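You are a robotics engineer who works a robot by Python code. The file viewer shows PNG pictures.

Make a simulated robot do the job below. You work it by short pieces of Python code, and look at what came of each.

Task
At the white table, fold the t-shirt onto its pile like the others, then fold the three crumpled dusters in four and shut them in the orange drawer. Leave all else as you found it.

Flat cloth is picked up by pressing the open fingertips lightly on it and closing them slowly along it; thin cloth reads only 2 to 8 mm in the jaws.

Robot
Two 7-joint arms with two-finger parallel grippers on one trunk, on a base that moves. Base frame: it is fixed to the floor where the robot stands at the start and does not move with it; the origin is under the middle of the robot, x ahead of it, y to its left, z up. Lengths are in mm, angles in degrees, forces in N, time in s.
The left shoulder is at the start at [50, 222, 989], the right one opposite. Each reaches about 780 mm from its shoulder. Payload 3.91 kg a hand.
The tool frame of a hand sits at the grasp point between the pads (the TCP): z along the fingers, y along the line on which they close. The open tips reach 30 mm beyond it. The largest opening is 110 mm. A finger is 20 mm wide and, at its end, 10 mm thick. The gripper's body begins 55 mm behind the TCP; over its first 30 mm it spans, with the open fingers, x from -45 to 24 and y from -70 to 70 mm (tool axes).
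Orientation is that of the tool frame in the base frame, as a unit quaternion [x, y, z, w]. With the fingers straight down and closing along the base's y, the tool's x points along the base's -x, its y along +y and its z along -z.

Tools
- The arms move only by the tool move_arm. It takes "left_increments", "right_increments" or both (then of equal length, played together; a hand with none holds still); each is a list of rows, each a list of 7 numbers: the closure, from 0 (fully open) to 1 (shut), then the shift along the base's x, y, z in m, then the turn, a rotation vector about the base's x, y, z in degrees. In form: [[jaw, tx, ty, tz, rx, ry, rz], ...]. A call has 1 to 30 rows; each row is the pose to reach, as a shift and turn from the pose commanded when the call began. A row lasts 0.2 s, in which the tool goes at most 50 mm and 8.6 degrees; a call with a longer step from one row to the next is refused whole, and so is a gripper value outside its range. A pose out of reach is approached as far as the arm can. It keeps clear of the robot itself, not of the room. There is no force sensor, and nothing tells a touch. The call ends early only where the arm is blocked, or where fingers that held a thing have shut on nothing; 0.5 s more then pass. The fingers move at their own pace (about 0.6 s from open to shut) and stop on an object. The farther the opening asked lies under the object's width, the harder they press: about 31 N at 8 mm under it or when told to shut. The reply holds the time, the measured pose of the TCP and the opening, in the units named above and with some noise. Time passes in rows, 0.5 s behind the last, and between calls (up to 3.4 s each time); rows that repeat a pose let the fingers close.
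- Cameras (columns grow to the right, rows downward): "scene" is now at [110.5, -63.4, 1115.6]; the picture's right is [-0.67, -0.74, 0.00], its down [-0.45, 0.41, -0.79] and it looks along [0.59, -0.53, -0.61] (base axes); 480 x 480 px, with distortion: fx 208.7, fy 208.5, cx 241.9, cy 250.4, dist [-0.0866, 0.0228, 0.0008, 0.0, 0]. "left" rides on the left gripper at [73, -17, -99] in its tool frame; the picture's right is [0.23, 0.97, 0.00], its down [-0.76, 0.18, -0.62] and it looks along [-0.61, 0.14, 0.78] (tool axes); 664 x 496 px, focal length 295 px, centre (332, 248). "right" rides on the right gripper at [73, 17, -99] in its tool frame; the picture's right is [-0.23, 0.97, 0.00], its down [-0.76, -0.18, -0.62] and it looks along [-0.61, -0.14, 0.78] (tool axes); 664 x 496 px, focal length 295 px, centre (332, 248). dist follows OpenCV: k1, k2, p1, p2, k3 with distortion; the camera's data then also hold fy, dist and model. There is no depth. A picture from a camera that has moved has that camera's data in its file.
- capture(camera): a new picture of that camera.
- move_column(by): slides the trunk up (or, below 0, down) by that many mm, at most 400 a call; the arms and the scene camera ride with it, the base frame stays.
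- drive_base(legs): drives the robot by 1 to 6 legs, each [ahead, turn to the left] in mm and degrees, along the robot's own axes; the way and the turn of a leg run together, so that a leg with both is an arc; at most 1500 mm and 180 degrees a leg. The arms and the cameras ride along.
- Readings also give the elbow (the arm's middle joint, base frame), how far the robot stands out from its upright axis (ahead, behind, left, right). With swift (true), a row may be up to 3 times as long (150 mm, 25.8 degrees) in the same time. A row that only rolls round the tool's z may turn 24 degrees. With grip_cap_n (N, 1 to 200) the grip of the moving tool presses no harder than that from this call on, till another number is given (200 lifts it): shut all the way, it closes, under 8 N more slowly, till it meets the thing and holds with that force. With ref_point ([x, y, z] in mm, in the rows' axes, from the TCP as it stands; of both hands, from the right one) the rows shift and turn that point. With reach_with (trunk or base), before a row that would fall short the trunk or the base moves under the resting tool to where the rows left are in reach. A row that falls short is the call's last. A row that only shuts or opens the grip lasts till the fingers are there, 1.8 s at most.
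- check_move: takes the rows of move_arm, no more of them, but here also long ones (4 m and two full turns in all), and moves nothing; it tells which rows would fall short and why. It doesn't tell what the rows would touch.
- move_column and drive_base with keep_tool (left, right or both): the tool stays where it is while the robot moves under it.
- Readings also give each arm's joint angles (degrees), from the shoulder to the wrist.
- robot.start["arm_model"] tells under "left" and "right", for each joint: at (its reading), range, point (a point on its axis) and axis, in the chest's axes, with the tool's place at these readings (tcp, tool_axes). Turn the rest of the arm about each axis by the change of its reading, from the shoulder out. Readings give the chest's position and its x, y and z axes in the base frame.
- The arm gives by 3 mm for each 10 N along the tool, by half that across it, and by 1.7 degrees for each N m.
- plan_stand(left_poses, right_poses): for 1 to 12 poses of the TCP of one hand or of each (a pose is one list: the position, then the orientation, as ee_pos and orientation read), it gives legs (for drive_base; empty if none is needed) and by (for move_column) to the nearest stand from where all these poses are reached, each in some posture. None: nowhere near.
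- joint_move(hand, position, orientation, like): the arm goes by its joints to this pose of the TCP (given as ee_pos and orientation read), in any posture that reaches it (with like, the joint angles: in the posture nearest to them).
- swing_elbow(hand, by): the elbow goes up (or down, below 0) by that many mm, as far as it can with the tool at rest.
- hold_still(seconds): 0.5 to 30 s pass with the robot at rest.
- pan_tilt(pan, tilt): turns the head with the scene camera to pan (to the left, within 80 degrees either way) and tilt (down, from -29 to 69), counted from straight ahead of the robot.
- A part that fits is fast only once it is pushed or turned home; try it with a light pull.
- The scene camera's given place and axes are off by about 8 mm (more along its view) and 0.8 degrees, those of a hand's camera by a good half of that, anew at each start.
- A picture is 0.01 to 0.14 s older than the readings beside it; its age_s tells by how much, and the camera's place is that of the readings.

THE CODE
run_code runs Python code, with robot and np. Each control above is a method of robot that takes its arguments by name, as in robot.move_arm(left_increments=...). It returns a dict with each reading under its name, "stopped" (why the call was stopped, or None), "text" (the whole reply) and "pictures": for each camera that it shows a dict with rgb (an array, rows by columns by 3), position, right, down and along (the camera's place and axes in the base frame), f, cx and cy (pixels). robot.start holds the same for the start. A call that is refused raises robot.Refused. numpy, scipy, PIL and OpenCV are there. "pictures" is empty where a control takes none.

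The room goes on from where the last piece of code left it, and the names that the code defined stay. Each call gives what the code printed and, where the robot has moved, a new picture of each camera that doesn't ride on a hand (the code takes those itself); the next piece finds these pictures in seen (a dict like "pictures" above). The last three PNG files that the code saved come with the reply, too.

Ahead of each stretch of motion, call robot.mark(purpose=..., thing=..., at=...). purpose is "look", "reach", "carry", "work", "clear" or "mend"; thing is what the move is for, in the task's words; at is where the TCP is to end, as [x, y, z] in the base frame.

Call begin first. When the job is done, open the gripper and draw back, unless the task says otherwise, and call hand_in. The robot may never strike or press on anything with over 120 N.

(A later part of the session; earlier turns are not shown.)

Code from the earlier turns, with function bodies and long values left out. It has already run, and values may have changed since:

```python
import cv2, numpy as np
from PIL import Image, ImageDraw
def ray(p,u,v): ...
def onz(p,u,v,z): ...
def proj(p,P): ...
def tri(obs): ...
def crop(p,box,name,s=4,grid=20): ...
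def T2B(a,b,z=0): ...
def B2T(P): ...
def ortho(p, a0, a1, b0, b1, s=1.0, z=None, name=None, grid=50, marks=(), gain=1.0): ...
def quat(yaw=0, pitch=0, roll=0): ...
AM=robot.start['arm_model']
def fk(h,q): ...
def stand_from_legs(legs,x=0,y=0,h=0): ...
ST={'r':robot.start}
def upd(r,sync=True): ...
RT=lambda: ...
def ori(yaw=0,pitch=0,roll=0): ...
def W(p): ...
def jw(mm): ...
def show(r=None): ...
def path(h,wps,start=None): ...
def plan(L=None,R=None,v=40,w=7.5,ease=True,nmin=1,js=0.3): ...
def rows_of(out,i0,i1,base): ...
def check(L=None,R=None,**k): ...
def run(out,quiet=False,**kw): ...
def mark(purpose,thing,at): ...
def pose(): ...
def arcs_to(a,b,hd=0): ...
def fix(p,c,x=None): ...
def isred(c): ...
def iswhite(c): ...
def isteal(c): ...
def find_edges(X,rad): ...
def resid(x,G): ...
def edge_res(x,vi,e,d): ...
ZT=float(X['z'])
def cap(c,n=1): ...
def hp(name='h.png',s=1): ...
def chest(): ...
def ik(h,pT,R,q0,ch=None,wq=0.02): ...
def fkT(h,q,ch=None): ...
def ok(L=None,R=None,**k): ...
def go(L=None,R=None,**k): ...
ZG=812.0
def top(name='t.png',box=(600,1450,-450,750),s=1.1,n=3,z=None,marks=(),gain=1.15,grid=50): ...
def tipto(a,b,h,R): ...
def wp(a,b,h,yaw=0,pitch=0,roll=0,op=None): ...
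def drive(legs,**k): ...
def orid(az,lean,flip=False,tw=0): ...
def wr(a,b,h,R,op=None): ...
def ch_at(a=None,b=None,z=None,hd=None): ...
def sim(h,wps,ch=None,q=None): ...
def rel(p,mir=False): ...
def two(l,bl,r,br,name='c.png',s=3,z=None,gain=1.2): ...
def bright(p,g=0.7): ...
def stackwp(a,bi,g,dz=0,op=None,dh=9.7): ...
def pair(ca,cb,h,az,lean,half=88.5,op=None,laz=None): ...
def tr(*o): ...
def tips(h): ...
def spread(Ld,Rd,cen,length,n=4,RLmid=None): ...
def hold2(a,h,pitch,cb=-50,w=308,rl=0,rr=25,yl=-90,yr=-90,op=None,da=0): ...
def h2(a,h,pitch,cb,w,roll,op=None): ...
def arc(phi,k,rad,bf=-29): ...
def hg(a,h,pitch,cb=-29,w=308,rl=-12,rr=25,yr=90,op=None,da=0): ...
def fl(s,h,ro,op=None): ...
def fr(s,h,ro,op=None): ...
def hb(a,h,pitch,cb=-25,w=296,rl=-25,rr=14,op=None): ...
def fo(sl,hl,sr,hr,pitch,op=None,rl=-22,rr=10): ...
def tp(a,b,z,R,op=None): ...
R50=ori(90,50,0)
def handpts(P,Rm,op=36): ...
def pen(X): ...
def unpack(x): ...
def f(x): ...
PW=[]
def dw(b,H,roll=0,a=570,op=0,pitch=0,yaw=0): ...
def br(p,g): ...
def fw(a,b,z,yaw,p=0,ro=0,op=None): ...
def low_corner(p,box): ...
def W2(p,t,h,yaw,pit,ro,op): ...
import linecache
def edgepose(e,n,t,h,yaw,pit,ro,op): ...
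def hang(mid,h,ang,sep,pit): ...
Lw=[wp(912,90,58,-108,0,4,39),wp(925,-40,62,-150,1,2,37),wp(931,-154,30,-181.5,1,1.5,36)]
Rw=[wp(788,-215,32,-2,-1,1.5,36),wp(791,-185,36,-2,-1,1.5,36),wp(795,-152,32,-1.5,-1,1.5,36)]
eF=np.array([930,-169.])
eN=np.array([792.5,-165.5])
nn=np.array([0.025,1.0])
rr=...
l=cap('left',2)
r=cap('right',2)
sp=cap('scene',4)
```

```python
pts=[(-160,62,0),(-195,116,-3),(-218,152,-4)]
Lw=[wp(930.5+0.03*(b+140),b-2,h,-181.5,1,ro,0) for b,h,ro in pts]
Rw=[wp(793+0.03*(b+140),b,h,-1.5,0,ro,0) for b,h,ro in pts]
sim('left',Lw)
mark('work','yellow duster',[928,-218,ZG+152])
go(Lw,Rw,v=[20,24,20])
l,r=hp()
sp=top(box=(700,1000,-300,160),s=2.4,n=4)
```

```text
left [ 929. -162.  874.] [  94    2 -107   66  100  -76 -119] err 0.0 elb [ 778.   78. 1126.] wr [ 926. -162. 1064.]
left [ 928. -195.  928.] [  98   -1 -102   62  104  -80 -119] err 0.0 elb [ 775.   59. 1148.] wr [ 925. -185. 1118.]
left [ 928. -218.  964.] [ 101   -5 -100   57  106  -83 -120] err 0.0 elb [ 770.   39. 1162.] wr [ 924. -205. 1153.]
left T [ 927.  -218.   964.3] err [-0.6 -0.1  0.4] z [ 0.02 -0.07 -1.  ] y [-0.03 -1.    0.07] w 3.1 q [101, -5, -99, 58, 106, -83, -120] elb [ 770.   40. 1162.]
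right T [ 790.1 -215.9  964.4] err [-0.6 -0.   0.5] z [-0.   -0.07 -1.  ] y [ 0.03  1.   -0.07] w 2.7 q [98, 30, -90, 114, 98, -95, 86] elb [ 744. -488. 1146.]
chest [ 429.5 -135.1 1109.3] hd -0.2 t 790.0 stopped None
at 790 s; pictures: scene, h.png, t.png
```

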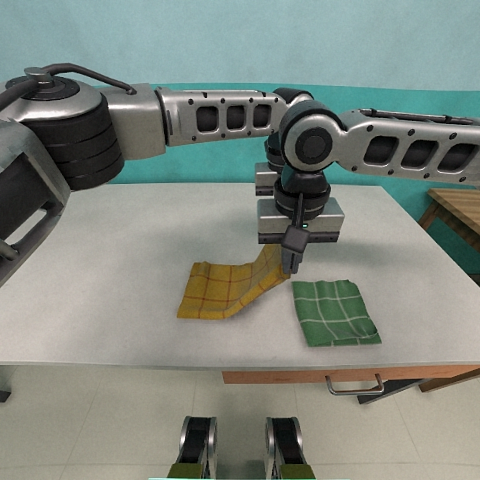

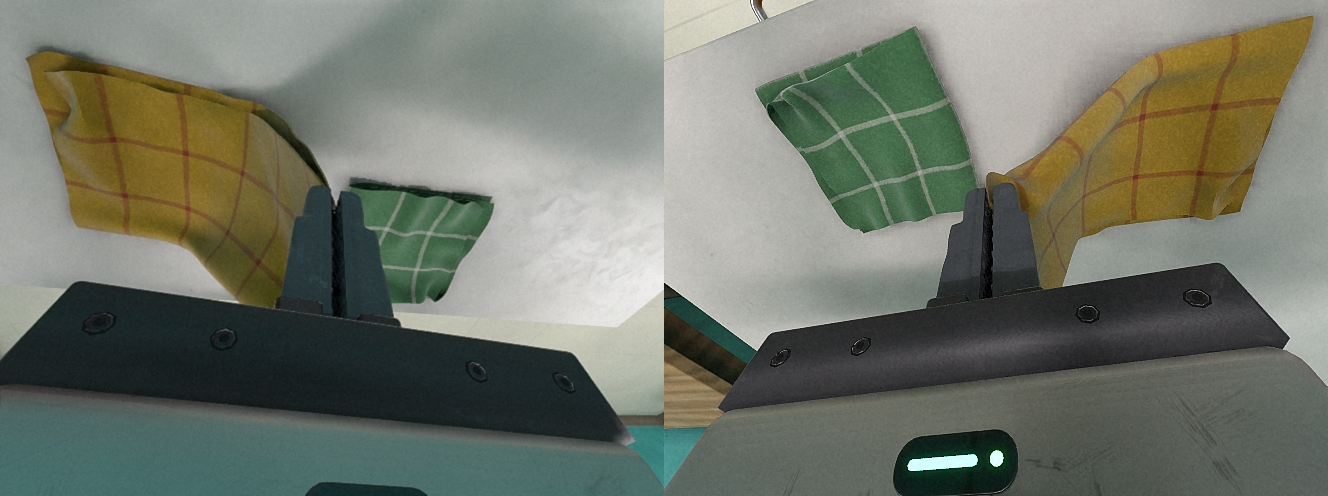

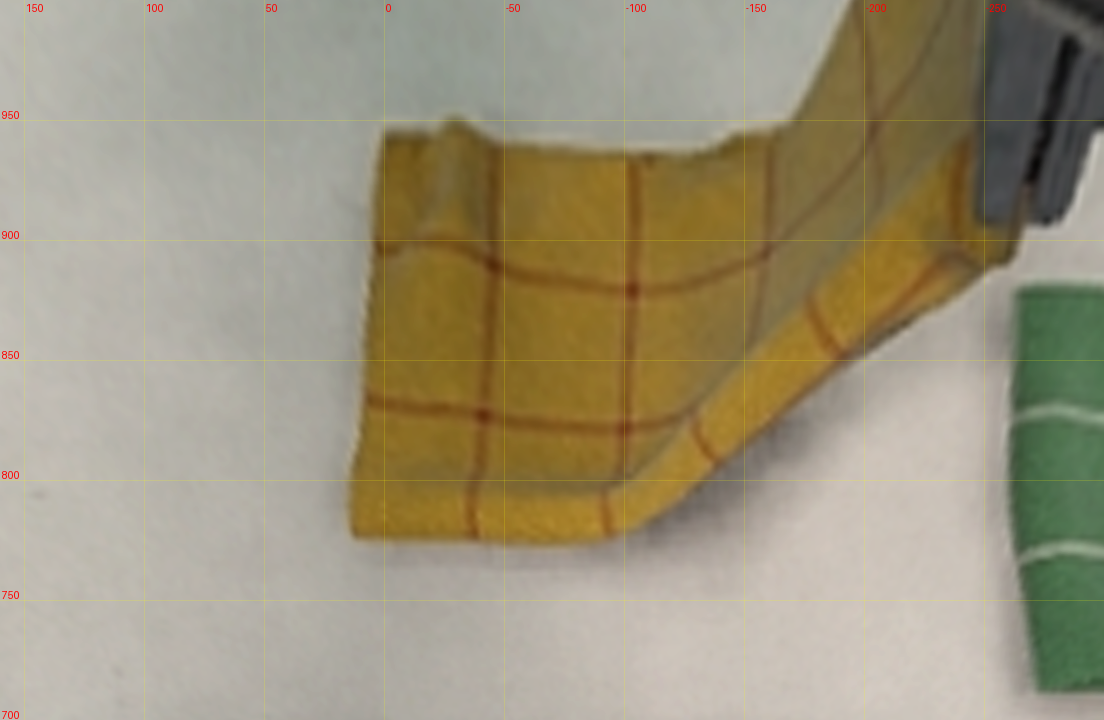

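```python
cN=-154; cF=-164
pts=[(-25,143,0),(5,134,5),(32,120,9),(66,92,14),(104,54,18),(126,30,20)]
Lw=[wp(928+0.03*(x+50),cF+x,h,-183,1,ro,0) for x,h,ro in pts]
Rw=[wp(790+0.02*(x+50),cN+x,h,-3,0,ro,0) for x,h,ro in pts]
sim('right',Rw[-2:])
mark('work','yellow duster',[933,-48,ZG+28])
go(Lw,Rw,v=19)
l=cap('left',2); r=cap('right',2)
two(l,(860,980,-190,40),r,(750,870,-190,40),s=3,z=ZT+3,gain=1.4)
sp=top(box=(720,1000,-250,100),s=3,n=4)
l,r=hp()
```

```text
right [793. -59. 865.] [ 81  13 -92 102  81 -70  92] err 0.0 elb [ 769. -405. 1061.] wr [ 793. -118. 1045.]
right [794. -38. 840.] [ 78  10 -94  98  77 -66  92] err 0.0 elb [ 768. -390. 1044.] wr [ 794. -103. 1019.]
left T [932.2 -48.2 840.5] err [-0.6  0.1  0.3] z [ 0.01  0.34 -0.94] y [-0.05 -0.94 -0.34] w 2.7 q [96, 7, -118, 71, 95, -83, -121] elb [ 777.  105. 1130.]
right T [793.6 -38.1 840.1] err [ 0.1  0.2 -0.1] z [ 0.    0.34 -0.94] y [0.05 0.94 0.34] w 2.7 q [78, 10, -94, 98, 78, -66, 92] elb [ 768. -390. 1046.]
chest [ 429.5 -135.1 1109.6] hd -0.2 t 793.3 stopped None
at 793 s; pictures: scene, c.png, t.png, h.png
```

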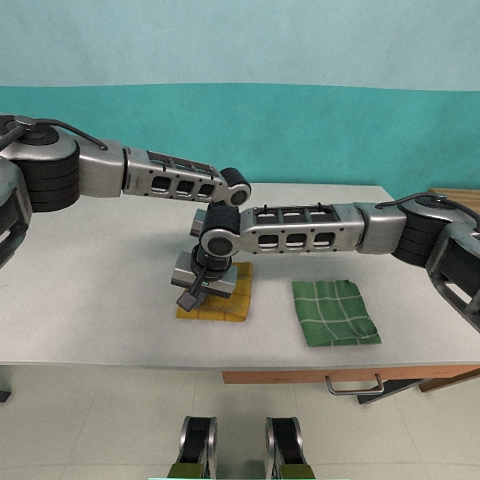

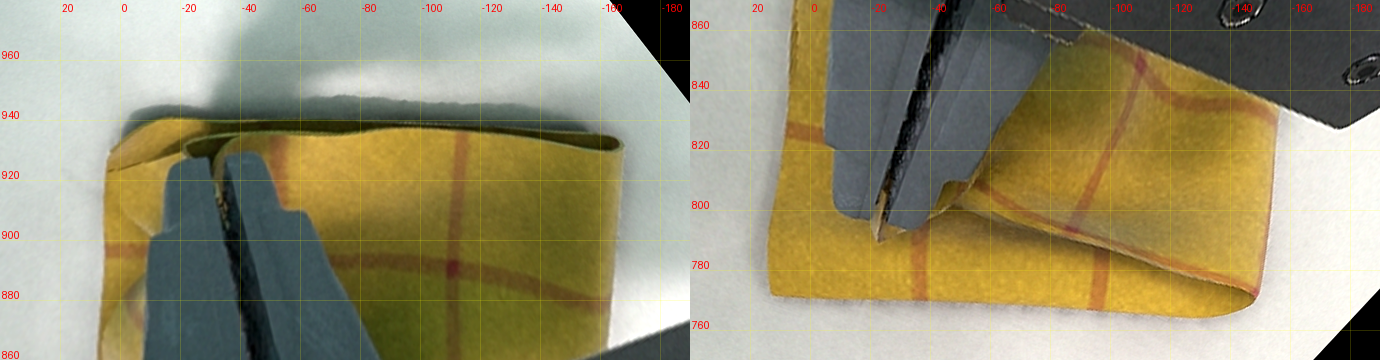

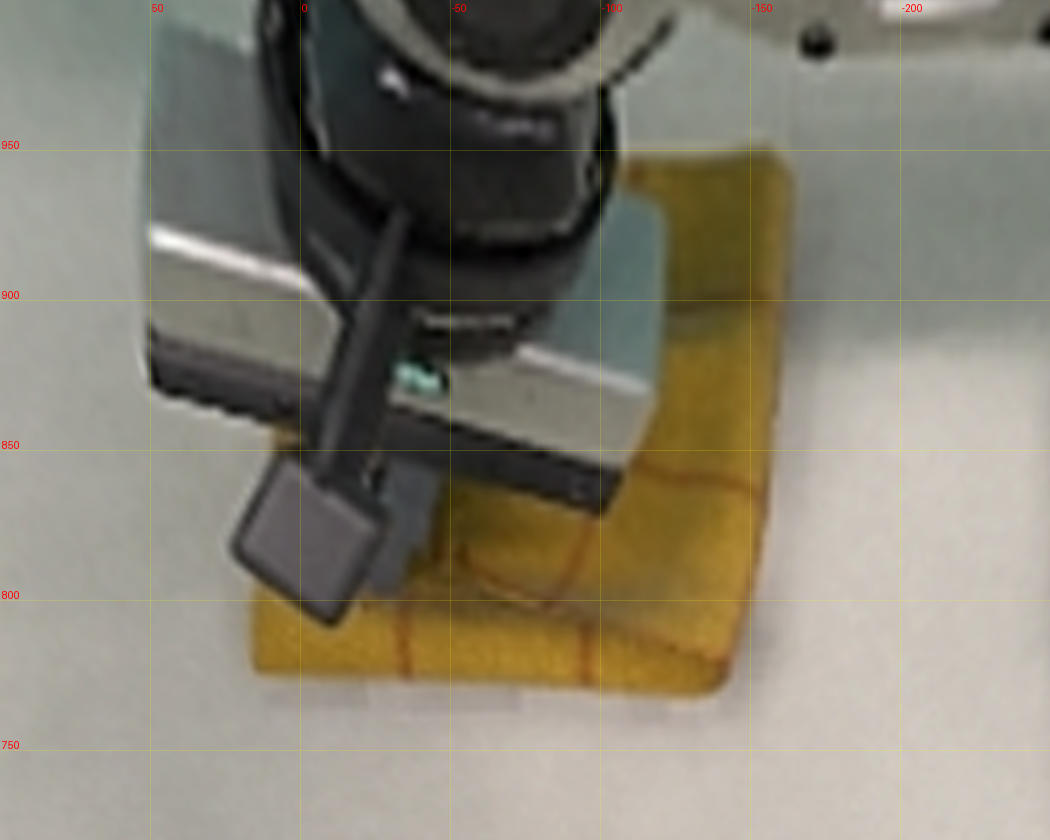

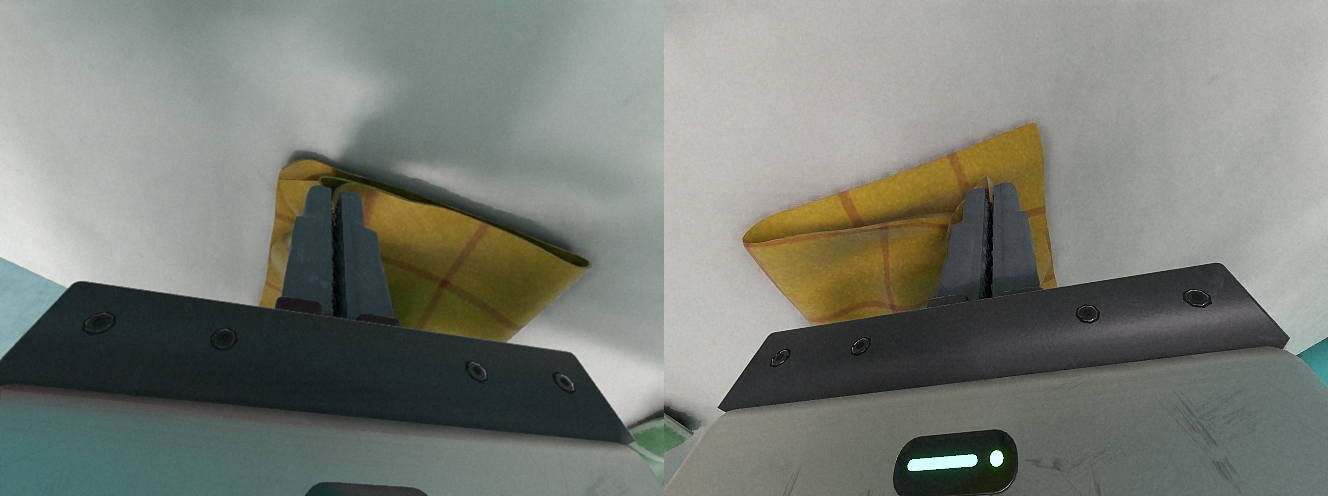

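```python
mark('work','yellow duster',[927,-30,ZG+13])
go([wp(927,-22,14,-183,1,25,0)],[wp(785,-14,13,-3,0,25,0)],v=9,ease=False,quiet=True)
l=cap('left',2); r=cap('right',2)
two(l,(860,980,-190,40),r,(750,870,-190,40),s=3,z=ZT+3,gain=1.4)
l,r=hp()
```

```text
at 794 s; pictures: scene, b.png, c.png, h.png
```

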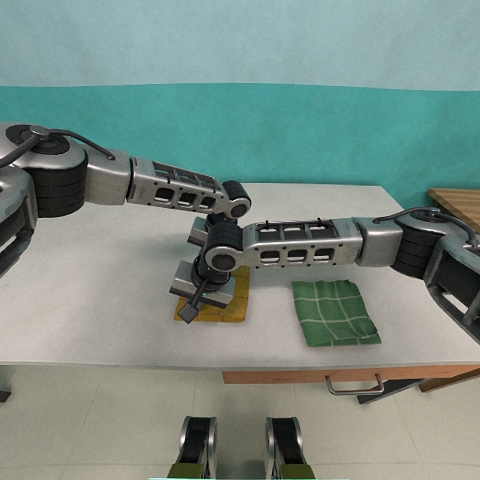

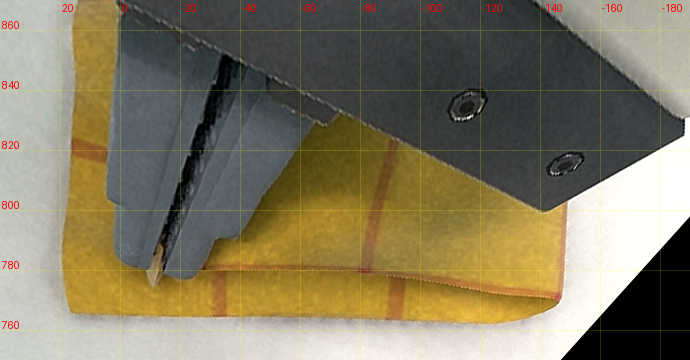

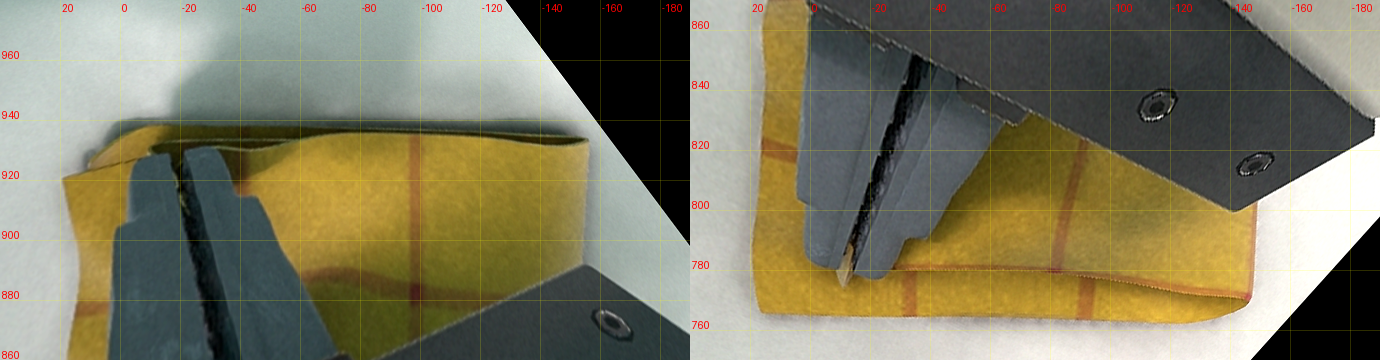

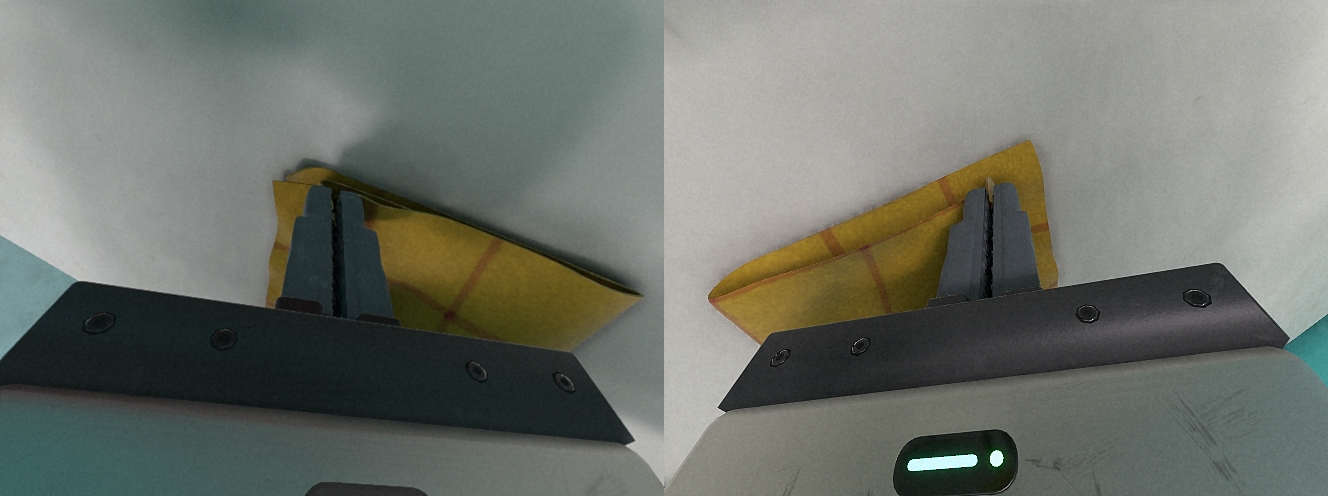

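```python
mark('clear','yellow duster',[900,40,ZG+90])
Lw=[wp(927,-6,21,-183,1,25,30),wp(927,12,25,-183,1,23,34),wp(927,22,50,-180,1,18,38),wp(925,45,95,-160,0,8,44)]
Rw=[wp(785,2,20,-3,0,25,30),wp(785,20,24,-3,0,23,34),wp(785,22,50,-3,0,20,38),wp(770,-40,95,12,0,12,44)]
sim('right',Rw)
go(Lw,Rw,v=[10,12,22,30],js=0.15,ease=False)
l=cap('left',2); r=cap('right',2)
two(l,(740,970,-190,50),r,(740,970,-190,50),s=3,z=ZT+4,gain=1.4)
l,r=hp()
```

```text
right [785. -11. 829.] [ 75   8 -94  96  74 -61  93] err 0.0 elb [ 765. -378. 1029.] wr [ 785.  -91. 1001.]
right [785.   8. 834.] [ 76   3 -94  92  75 -63  93] err 0.0 elb [ 767. -353. 1034.] wr [ 785.  -66. 1009.]
right [785.  12. 860.] [ 79   1 -92  91  79 -68  94] err 0.0 elb [ 771. -341. 1053.] wr [ 785.  -53. 1039.]
right [770. -46. 906.] [ 87   7 -90 102  86 -78  83] err 0.0 elb [ 776. -374. 1093.] wr [ 770.  -86. 1092.]
left T [924.3  40.9 907.2] err [-0.7  0.1  0.5] z [-0.    0.14 -0.99] y [ 0.34 -0.93 -0.13] w 44.9 q [105, 31, -115, 88, 99, -80, -107] elb [ 739.  223. 1170.]
right T [769.  -46.9 907. ] err [-1.  -0.7  0.7] z [ 0.    0.21 -0.98] y [-0.2   0.96  0.2 ] w 43.7 q [87, 7, -90, 103, 86, -78, 84] elb [ 776. -375. 1094.]
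chest [ 429.4 -135.1 1110. ] hd -0.2 t 796.5 stopped None
at 797 s; pictures: scene, b.png, c.png, h.png
```

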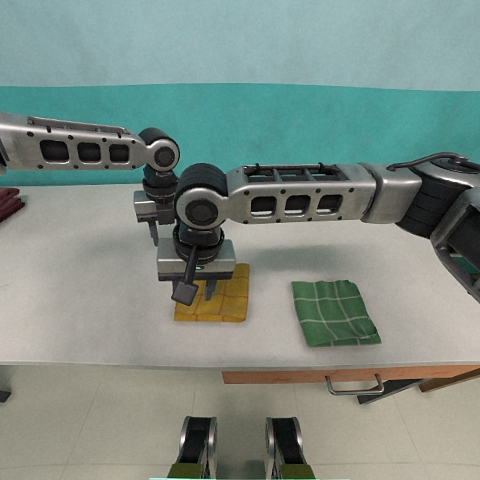

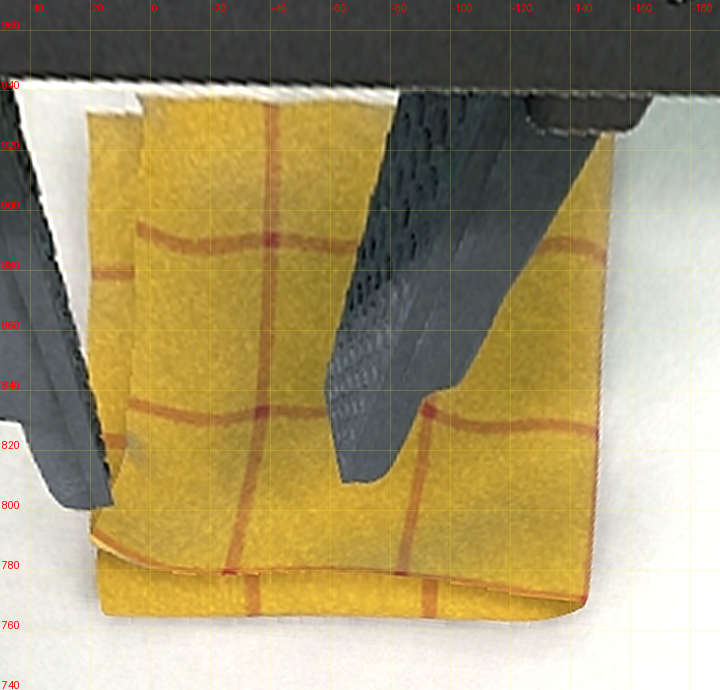

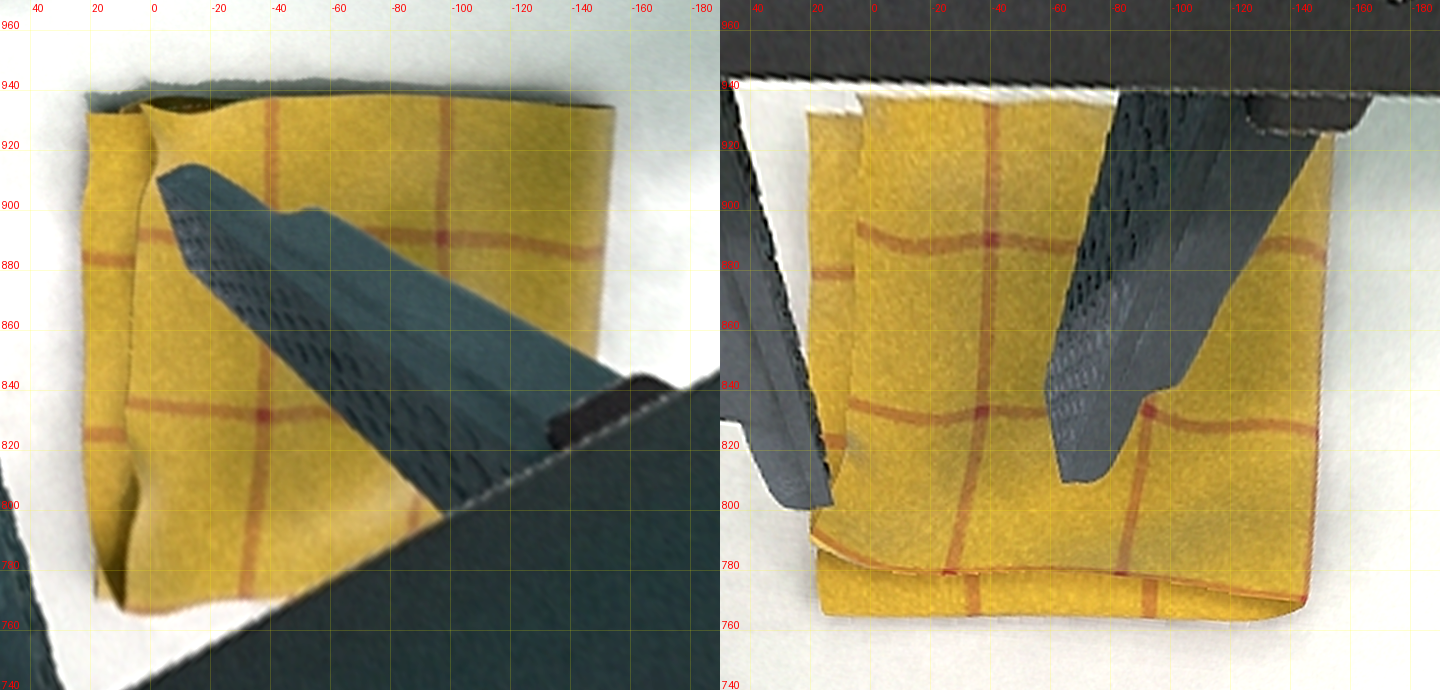

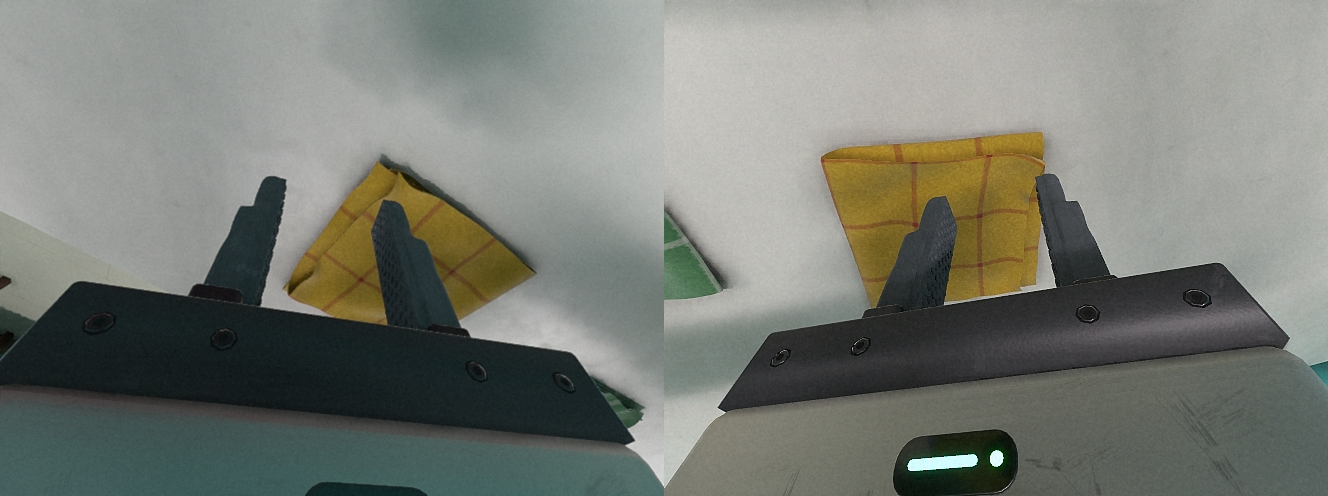

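```python
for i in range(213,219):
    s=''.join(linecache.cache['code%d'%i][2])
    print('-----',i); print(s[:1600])
print(AM['right']['range']); print(AM['left']['range'])
show()
r=ST['r']; print({k:v for k,v in r.items() if k not in('text','pictures')})
```

```text
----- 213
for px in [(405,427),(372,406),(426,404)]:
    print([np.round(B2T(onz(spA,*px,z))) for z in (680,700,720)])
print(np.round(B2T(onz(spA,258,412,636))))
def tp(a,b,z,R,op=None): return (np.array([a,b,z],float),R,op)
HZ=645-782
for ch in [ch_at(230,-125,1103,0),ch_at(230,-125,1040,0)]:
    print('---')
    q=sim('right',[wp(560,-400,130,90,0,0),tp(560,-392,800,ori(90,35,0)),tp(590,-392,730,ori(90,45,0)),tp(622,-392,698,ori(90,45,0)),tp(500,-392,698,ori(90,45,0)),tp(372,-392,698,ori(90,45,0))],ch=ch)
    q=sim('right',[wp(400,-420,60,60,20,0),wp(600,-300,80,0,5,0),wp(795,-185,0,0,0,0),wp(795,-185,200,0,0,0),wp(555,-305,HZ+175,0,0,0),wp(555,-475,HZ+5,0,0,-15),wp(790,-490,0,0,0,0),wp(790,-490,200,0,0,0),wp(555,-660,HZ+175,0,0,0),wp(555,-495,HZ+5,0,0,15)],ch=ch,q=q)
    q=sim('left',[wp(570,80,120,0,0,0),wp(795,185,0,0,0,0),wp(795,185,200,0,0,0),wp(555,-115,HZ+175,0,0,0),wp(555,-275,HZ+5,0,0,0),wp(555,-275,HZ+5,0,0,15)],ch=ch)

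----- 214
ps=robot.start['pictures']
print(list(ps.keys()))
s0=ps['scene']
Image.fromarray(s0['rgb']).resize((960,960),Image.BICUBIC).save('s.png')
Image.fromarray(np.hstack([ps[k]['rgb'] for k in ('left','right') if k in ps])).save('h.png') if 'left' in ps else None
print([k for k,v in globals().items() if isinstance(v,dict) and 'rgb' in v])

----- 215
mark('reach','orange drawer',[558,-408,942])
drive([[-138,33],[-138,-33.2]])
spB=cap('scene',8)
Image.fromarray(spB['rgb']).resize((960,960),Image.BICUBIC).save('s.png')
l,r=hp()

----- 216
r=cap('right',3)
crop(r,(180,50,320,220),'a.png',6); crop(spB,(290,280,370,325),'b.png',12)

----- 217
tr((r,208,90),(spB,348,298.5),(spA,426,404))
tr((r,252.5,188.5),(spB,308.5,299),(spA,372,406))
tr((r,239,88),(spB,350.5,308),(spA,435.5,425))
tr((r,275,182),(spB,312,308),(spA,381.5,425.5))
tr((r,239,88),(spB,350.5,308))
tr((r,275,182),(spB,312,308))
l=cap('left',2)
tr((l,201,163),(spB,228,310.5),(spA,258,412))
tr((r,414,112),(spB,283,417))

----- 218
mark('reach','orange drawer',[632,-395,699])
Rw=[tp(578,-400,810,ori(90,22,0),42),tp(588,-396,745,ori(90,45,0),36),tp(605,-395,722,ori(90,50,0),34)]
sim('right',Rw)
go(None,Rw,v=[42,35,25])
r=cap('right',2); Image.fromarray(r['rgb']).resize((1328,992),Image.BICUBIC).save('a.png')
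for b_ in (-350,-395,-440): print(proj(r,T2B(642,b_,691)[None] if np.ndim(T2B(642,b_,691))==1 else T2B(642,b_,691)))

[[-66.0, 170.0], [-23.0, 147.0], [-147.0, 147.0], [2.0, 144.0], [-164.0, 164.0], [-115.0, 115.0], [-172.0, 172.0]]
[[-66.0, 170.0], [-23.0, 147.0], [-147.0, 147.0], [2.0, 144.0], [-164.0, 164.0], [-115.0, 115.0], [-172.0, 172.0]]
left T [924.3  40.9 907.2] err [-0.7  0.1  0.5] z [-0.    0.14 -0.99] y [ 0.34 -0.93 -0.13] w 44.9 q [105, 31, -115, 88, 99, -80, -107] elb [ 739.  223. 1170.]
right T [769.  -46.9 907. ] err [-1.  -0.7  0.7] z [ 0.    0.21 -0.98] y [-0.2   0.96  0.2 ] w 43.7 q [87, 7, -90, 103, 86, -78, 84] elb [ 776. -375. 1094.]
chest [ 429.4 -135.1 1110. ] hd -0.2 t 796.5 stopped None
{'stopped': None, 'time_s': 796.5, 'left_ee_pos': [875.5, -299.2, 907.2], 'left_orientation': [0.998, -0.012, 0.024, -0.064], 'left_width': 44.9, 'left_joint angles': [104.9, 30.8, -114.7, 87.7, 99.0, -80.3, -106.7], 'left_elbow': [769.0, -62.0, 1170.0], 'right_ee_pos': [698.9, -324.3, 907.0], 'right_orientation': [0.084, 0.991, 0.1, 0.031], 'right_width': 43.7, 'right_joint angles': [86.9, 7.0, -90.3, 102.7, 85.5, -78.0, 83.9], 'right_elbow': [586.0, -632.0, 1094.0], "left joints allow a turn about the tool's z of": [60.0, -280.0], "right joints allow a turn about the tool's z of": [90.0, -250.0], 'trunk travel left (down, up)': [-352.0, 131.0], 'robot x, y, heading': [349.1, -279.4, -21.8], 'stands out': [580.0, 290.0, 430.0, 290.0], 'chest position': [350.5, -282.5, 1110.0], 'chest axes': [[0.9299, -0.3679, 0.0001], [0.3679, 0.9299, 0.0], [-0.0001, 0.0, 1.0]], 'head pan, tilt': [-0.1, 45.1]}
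at 797 s; pictures: none, as the robot has not moved
```

```python
Lw=[wp(935,35,105,-128,0,4,48),wp(950,10,112,-90,4,0,52)]
Rw=[wp(765,-220,118,52,0,6,44),wp(765,-402,125,90,0,0,42)]
ql=sim('left',Lw); qr=sim('right',Rw)
ch=ch_at(229,-134.5,1105,0)
q=sim('right',[tp(578,-400,810,ori(90,22,0),42),tp(588,-396,745,ori(90,45,0),36),tp(605,-395,722,R50,34),tp(631.5,-395,697.8,R50,34),tp(510,-395,697.8,R50,34),tp(389,-395,697.8,R50,34),tp(364,-399,720,R50,36)]+PW[1:-1],ch=ch,q=qr)
print('yellow')
q=sim('right',[wp(740,-400,70,40,3,0),wp(780,-124,30,90,3,0),wp(786,-124,-4,90,3,0),wp(805,-124,-3,90,7,0),wp(820,-128,85,90,7,0),wp(790,-150,160,90,4,0),wp(656,-272,57,90,0,0),wp(515,-272,-110,90,-4,0)],ch=ch,q=q)
q2=sim('left',[wp(786,-2,-4,-90,3,0),wp(805,-2,-3,-90,7,0),wp(656,-150,57,-90,0,0),wp(515,-150,-110,-90,-4,0)],ch=ch,q=ql)
print('green')
ch2=ch_at(229,-134.5,1105,-8)
q=sim('right',[wp(735,-410,-4,90,3,0),wp(755,-410,-4,90,7,0),wp(750,-420,160,90,7,0),wp(656,-447,57,90,0,0),wp(515,-447,-110,90,-4,0)],ch=ch2,q=q)
q2=sim('left',[wp(735,-285,-4,-90,3,0),wp(755,-285,-4,-90,7,0),wp(750,-295,160,-90,7,0),wp(656,-322,57,-90,0,0),wp(515,-322,-110,-90,-4,0)],ch=ch2,q=q2)
```

```text
left [935.  33. 917.] [ 106   30 -114   85  103  -78  -78] err 0.0 elb [ 739.  221. 1174.] wr [ 935.   20. 1106.]
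left [948.  10. 924.] [ 107   29 -115   84  104  -73  -39] err 0.0 elb [ 741.  213. 1181.] wr [ 935.   10. 1113.]
right [ 765. -223.  930.] [ 90  39 -89 124  92 -85  34] err 0.0 elb [ 723. -529. 1112.] wr [ 765. -243. 1119.]
right [ 765. -402.  937.] [ 92  71 -88 129  93 -92 -33] err 0.0 elb [ 593. -633. 1114.] wr [ 765. -402. 1127.]
right [ 578. -400.  810.] [  72   75 -100  135   45  -66  -19] err 0.0 elb [ 369. -639. 1071.] wr [ 507. -400.  986.]
right [ 588. -396.  745.] [  51   70 -105  129   -9  -59   10] err 0.0 elb [ 369. -630. 1026.] wr [ 454. -396.  879.]
right [ 605. -395.  722.] [  48   66 -105  122  -19  -59   16] err 0.0 elb [ 379. -620. 1006.] wr [ 459. -395.  844.]
right [ 632. -395.  698.] [  48   61 -104  114  -18  -55   18] err 0.0 elb [ 395. -608.  993.] wr [ 486. -395.  820.]
right [ 510. -395.  698.] [  36   68 -111  126  -37  -68   26] err 0.0 elb [ 349. -625.  994.] wr [ 364. -395.  820.]
right [ 389. -395.  698.] [  20   67 -121  129  -58  -83   33] err 0.0 elb [ 315. -625.  979.] wr [ 243. -395.  820.]
right [ 364. -399.  720.] [  18   70 -124  132  -63  -86   32] err 0.0 elb [ 303. -631.  991.] wr [ 218. -399.  842.]
right [ 367. -471.  728.] [  20   76 -120  136  -46  -93   29] err 0.0 elb [ 299. -642. 1019.] wr [ 242. -410.  857.]
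right [ 366. -539.  748.] [  23   82 -116  138  -29 -100   27] err 0.0 elb [ 294. -649. 1046.] wr [ 272. -424.  866.]
right [ 381. -591.  777.] [  29   86 -109  138  -12 -106   24] err 0.0 elb [ 291. -653. 1069.] wr [ 321. -440.  876.]
right [ 405. -607.  797.] [  36   88 -102  138    5 -107   21] err 0.0 elb [ 293. -654. 1079.] wr [ 376. -447.  896.]
right [ 450. -611.  815.] [  45   87  -93  135   21 -107   17] err 0.0 elb [ 302. -653. 1080.] wr [ 441. -455.  923.]
right [ 501. -601.  820.] [  51   81  -86  127   36 -108   13] err 0.0 elb [ 331. -648. 1066.] wr [ 510. -457.  944.]
right [ 554. -584.  824.] [  57   73  -80  115   49 -109   10] err 0.0 elb [ 369. -636. 1050.] wr [ 583. -462.  966.]
right [ 612. -563.  831.] [  61   64  -74   99   60 -110    9] err 0.0 elb [ 410. -616. 1038.] wr [ 656. -472.  992.]
right [ 696. -535.  849.] [  66   53  -68   80   66 -106   10] err 0.0 elb [ 458. -584. 1033.] wr [ 729. -485. 1029.]
yellow
right [ 738. -400.  882.] [ 68  45 -63  87  72 -97  -4] err 0.0 elb [ 489. -555. 1029.] wr [ 728. -400. 1072.]
right [ 778. -124.  842.] [ 75  -1 -75  50  66 -90 -41] err 0.0 elb [ 567. -331. 1031.] wr [ 768. -124. 1032.]
right [ 784. -124.  808.] [ 72  -4 -76  44  65 -85 -44] err 0.0 elb [ 562. -319. 1019.] wr [ 774. -124.  998.]
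right [ 801. -124.  809.] [ 73  -4 -77  42  63 -82 -44] err 0.0 elb [ 562. -314. 1022.] wr [ 778. -124.  997.]
right [ 816. -128.  897.] [ 82  -5 -73  41  67 -90 -47] err 0.0 elb [ 572. -312. 1068.] wr [ 793. -128. 1085.]
right [ 788. -150.  972.] [  87    2  -69   54   72 -102  -41] err 0.0 elb [ 577. -350. 1095.] wr [ 775. -150. 1161.]
right [ 656. -272.  869.] [ 68  37 -71 105  74 -99 -26] err 0.0 elb [ 513. -519. 1017.] wr [ 656. -272. 1059.]
right [ 517. -272.  702.] [ 45  43 -85 117  53 -84 -15] err 0.0 elb [ 445. -543.  942.] wr [ 530. -272.  891.]
left [784.  -2. 808.] [  92   19 -117   65  101  -65  -46] err 0.0 elb [ 567.  167. 1106.] wr [774.  -2. 998.]
left [801.  -2. 809.] [  92   18 -118   64   99  -62  -45] err 0.0 elb [ 568.  163. 1106.] wr [778.  -2. 997.]
left [ 656. -150.  869.] [ 102    7 -114   88  104  -69  -14] err 0.0 elb [ 572.  107. 1160.] wr [ 656. -150. 1059.]
left [ 517. -150.  702.] [  83    2 -126  100   79  -55   12] err 0.0 elb [ 573.   84. 1055.] wr [ 530. -150.  891.]
green
right [ 733. -410.  808.] [ 67  33 -73  75  69 -86 -59] err 0.0 elb [ 466. -541. 1009.] wr [ 723. -410.  998.]
right [ 751. -410.  808.] [ 67  32 -73  73  67 -83 -60] err 0.0 elb [ 469. -537. 1009.] wr [ 728. -410.  996.]
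right [ 746. -420.  972.] [  82   35  -67   77   76 -101  -59] err 0.0 elb [ 478. -549. 1079.] wr [ 723. -420. 1160.]
right [ 656. -447.  869.] [ 69  49 -70  97  77 -95 -54] err 0.0 elb [ 412. -601. 1037.] wr [ 656. -447. 1059.]
right [ 517. -447.  702.] [ 46  61 -81 111  62 -74 -45] err 0.0 elb [ 330. -627.  996.] wr [ 530. -447.  891.]
left [ 733. -285.  808.] [  85  -13 -109   42   97  -73  -27] err 0.0 elb [ 578.  -47. 1072.] wr [ 723. -285.  998.]
left [ 751. -285.  808.] [  84  -14 -110   39   95  -71  -27] err 0.0 elb [ 576.  -51. 1071.] wr [ 728. -285.  996.]
left [ 746. -295.  972.] [ 102  -13 -101   43  102  -86  -27] err 0.0 elb [ 574.  -47. 1159.] wr [ 723. -295. 1160.]
left [ 656. -322.  869.] [  93  -14 -105   58  101  -78  -12] err 0.0 elb [ 579.  -49. 1114.] wr [ 656. -322. 1059.]
left [ 517. -322.  702.] [  75  -18 -118   69   88  -63    8] err 0.0 elb [ 557.  -66. 1023.] wr [ 530. -322.  891.]
at 797 s; pictures: none, as the robot has not moved
```

```python
mark('reach','orange drawer',[565,-402,ZG+125])
go(Lw,Rw,v=[40,42],w=8,quiet=True)
drive([[-200,0.1]])
sp=top(box=(600,1000,-500,100),s=1.8,n=5)
r=cap('right',2); Image.fromarray(r['rgb']).save('a.png')
print(tips('left'),tips('right'))
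```

```text
left T [749.2  13.5 924. ] err [0. 0. 0.] z [ 0.07 -0.   -1.  ] y [1.   0.   0.07] w 51.9 q [108, 29, -116, 85, 104, -72, -39] elb [ 541.  215. 1183.]
right T [ 568.7 -400.1  937.7] err [0. 0. 0.] z [-0.  0. -1.] y [-1. -0.  0.] w 43.7 q [92, 71, -88, 129, 93, -93, -32] elb [ 397. -633. 1113.]
chest [ 232.3 -135.  1109. ] hd 0.1 t 801.0 stopped None
[751.39  13.49 112.08] [ 568.67 -400.    125.7 ]
at 801 s; pictures: scene, t.png, a.png
```

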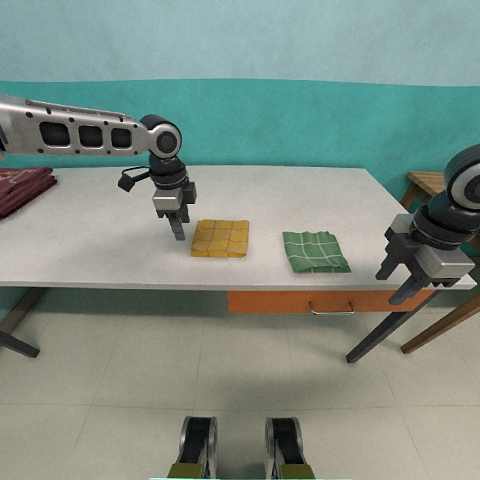

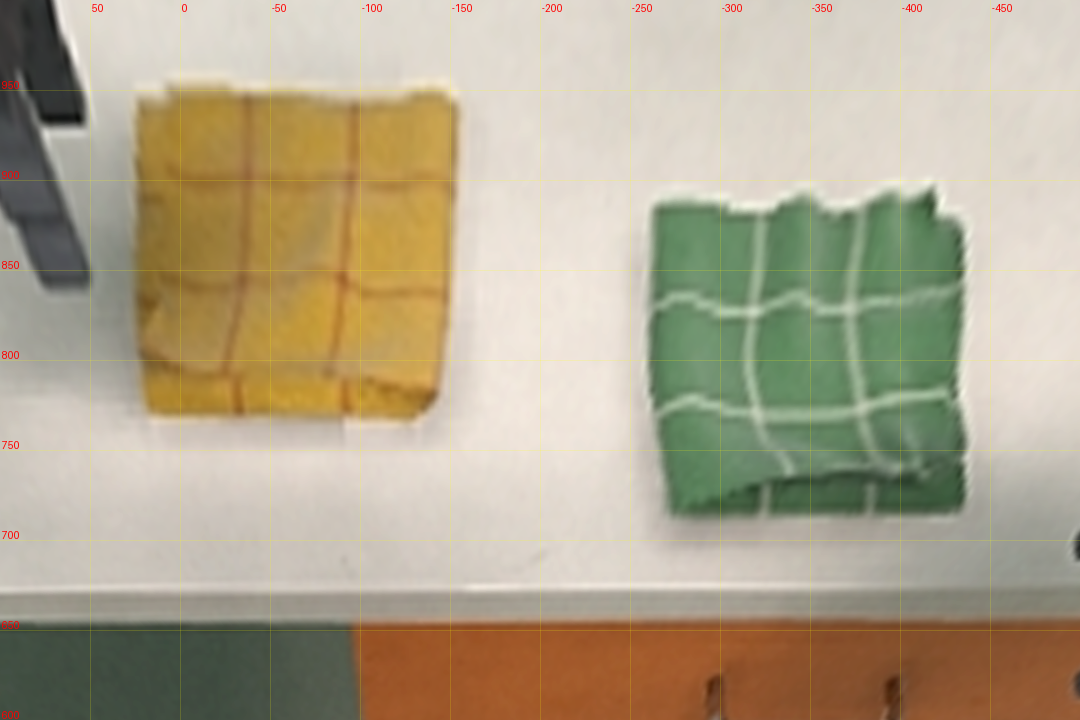

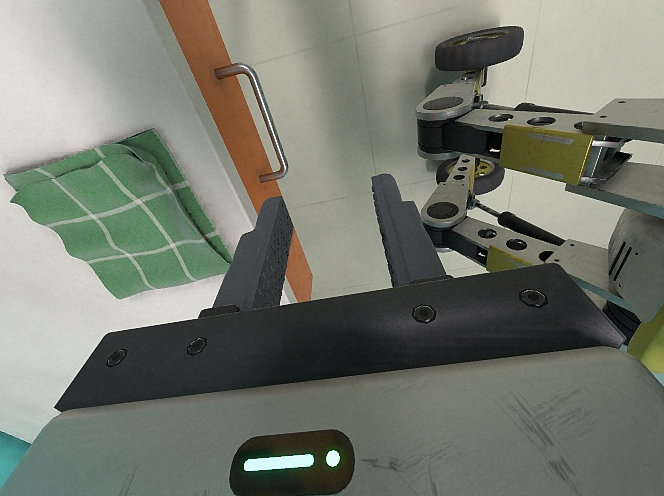

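```python
rH=r; spH=cap('scene',8)
mark('reach','orange drawer',[605,-395,722])
Rw=[tp(578,-400,810,ori(90,22,0),42),tp(588,-396,745,ori(90,45,0),36),tp(605,-395,722,R50,34)]
go(None,Rw,v=[42,35,25])
r=cap('right',2); Image.fromarray(r['rgb']).resize((1328,992),Image.BICUBIC).save('a.png')
for b_ in (-350,-395,-440): print(proj(r,np.atleast_2d(T2B(641,b_,690))).round(),proj(rH,np.atleast_2d(T2B(641,b_,690))).round())
crop(rH,(200,40,320,200),'b.png',6)
```

```text
left T [748.6  13.4 923.8] err [-0.6 -0.1 -0.2] z [ 0.07 -0.   -1.  ] y [1.   0.   0.07] w 51.9 q [108, 29, -116, 85, 104, -72, -39] elb [ 541.  215. 1184.]
right T [ 605.5 -395.   722.9] err [ 0.5 -0.   0.9] z [ 0.76 -0.   -0.65] y [-0.65  0.   -0.76] w 33.5 q [49, 65, -107, 122, -19, -59, 18] elb [ 385. -619. 1011.]
chest [ 231.7 -135.  1109.2] hd 0.1 t 803.7 stopped None
[[349. 249.]] [[283. 160.]]
[[333. 187.]] [[270. 123.]]
[[311. 101.]] [[254.  78.]]
at 804 s; pictures: scene, a.png, b.png
```

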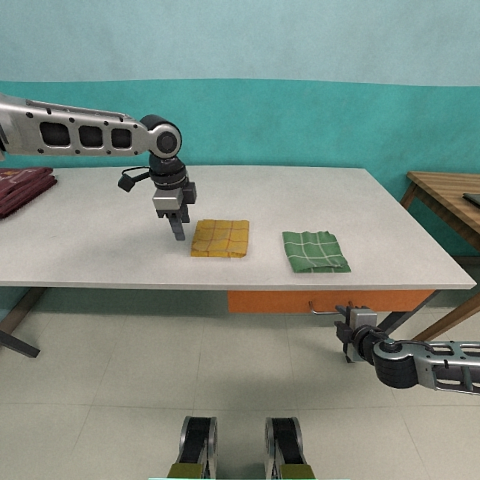

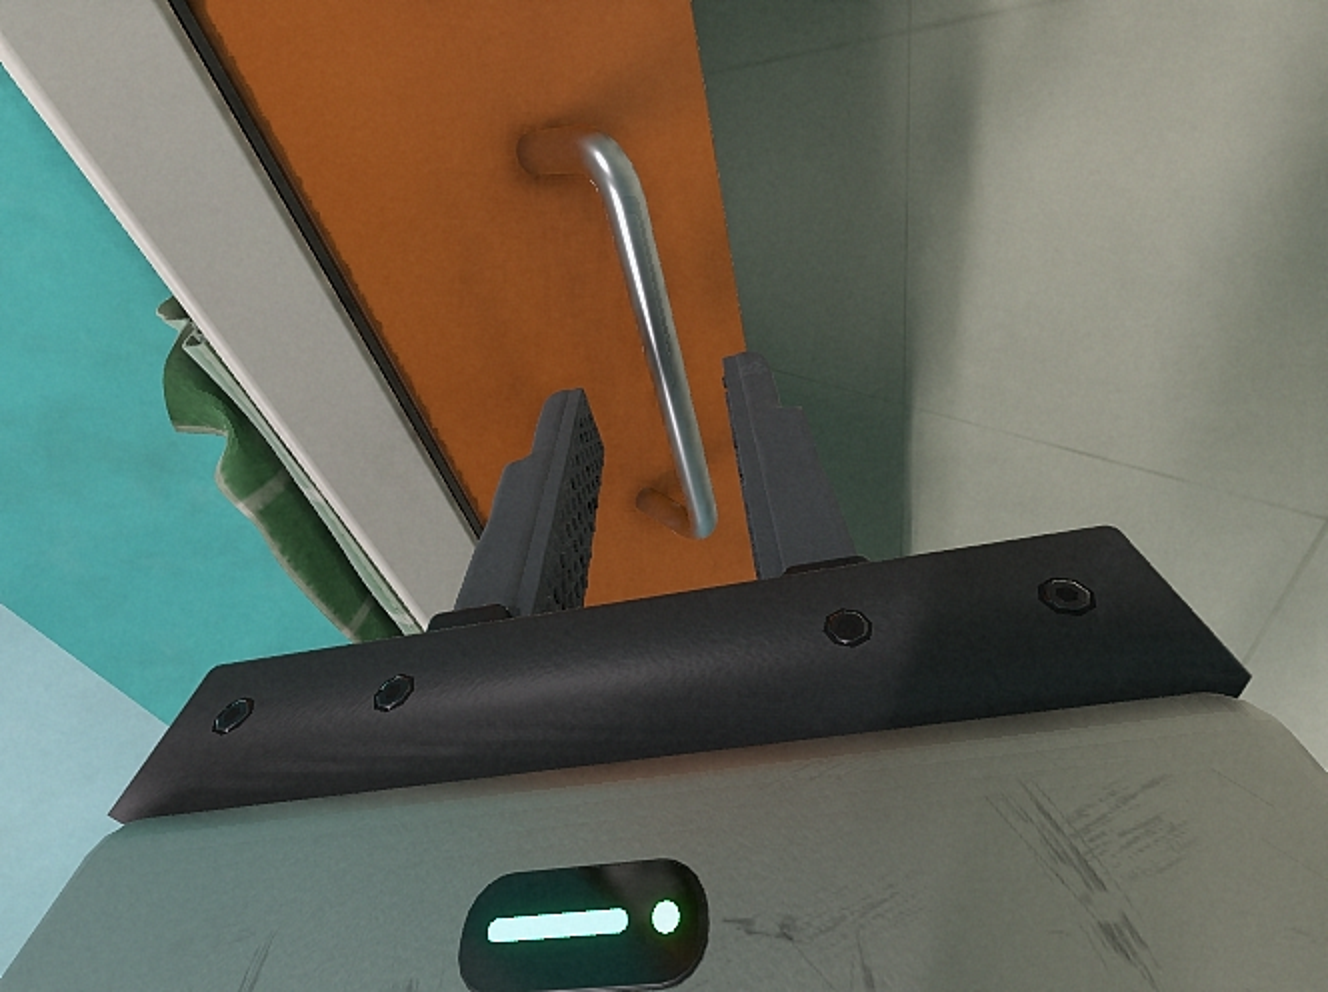

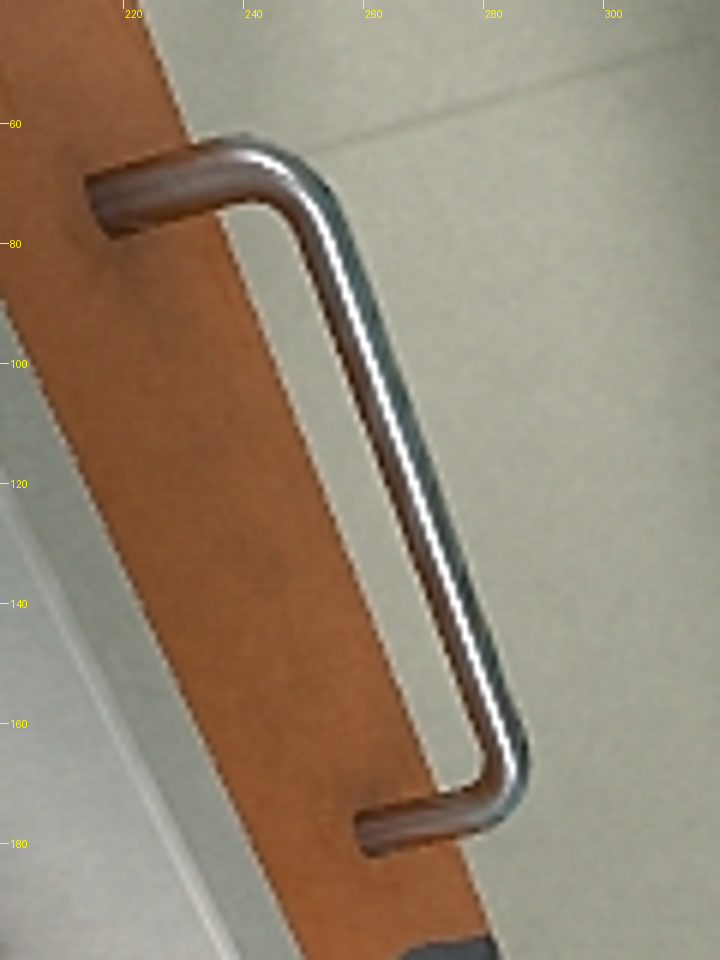

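```python
go(None,[tp(631,-395,697.3,R50,34)],v=15,ease=False,quiet=True)
rr=go(None,[tp(631,-395,697.3,R50,0)],js=0.12,ease=False)
if 5<rr['right_width']<14:
    mark('work','orange drawer',[389,-395,698])
    go(None,[tp(389,-395.5,698.3,R50,0)],v=20)
sp=cap('scene',5); crop(br(sp,1.2),(180,200,480,430),'s.png',4)
l=cap('left',3); ortho(l,720,960,-190,60,4,z=ZT+5,name='a.png',grid=20,gain=1.3)
```

```text
left T [748.6  13.5 923.8] err [-0.6 -0.  -0.2] z [ 0.07 -0.   -1.  ] y [1.   0.   0.07] w 51.9 q [108, 29, -116, 85, 104, -72, -39] elb [ 541.  215. 1184.]
right T [ 632.2 -394.9  698.2] err [1.2 0.1 0.9] z [ 0.76 -0.   -0.65] y [-0.65 -0.   -0.76] w 9.8 q [48, 60, -106, 113, -18, -56, 19] elb [ 401. -607.  997.]
chest [ 231.7 -134.9 1109.2] hd 0.1 t 805.6 stopped None
left T [748.7  13.4 923.7] err [-0.5 -0.1 -0.3] z [ 0.07 -0.   -1.  ] y [1.   0.   0.07] w 51.9 q [108, 29, -116, 85, 104, -72, -39] elb [ 541.  215. 1183.]
right T [ 390.4 -396.3  698.7] err [ 1.4 -0.8  0.4] z [ 0.77 -0.   -0.64] y [-0.64 -0.   -0.77] w 9.8 q [20, 67, -121, 128, -58, -83, 33] elb [ 318. -624.  981.]
chest [ 231.9 -134.9 1108.9] hd 0.1 t 808.7 stopped None
at 809 s; pictures: scene, s.png, a.png
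```

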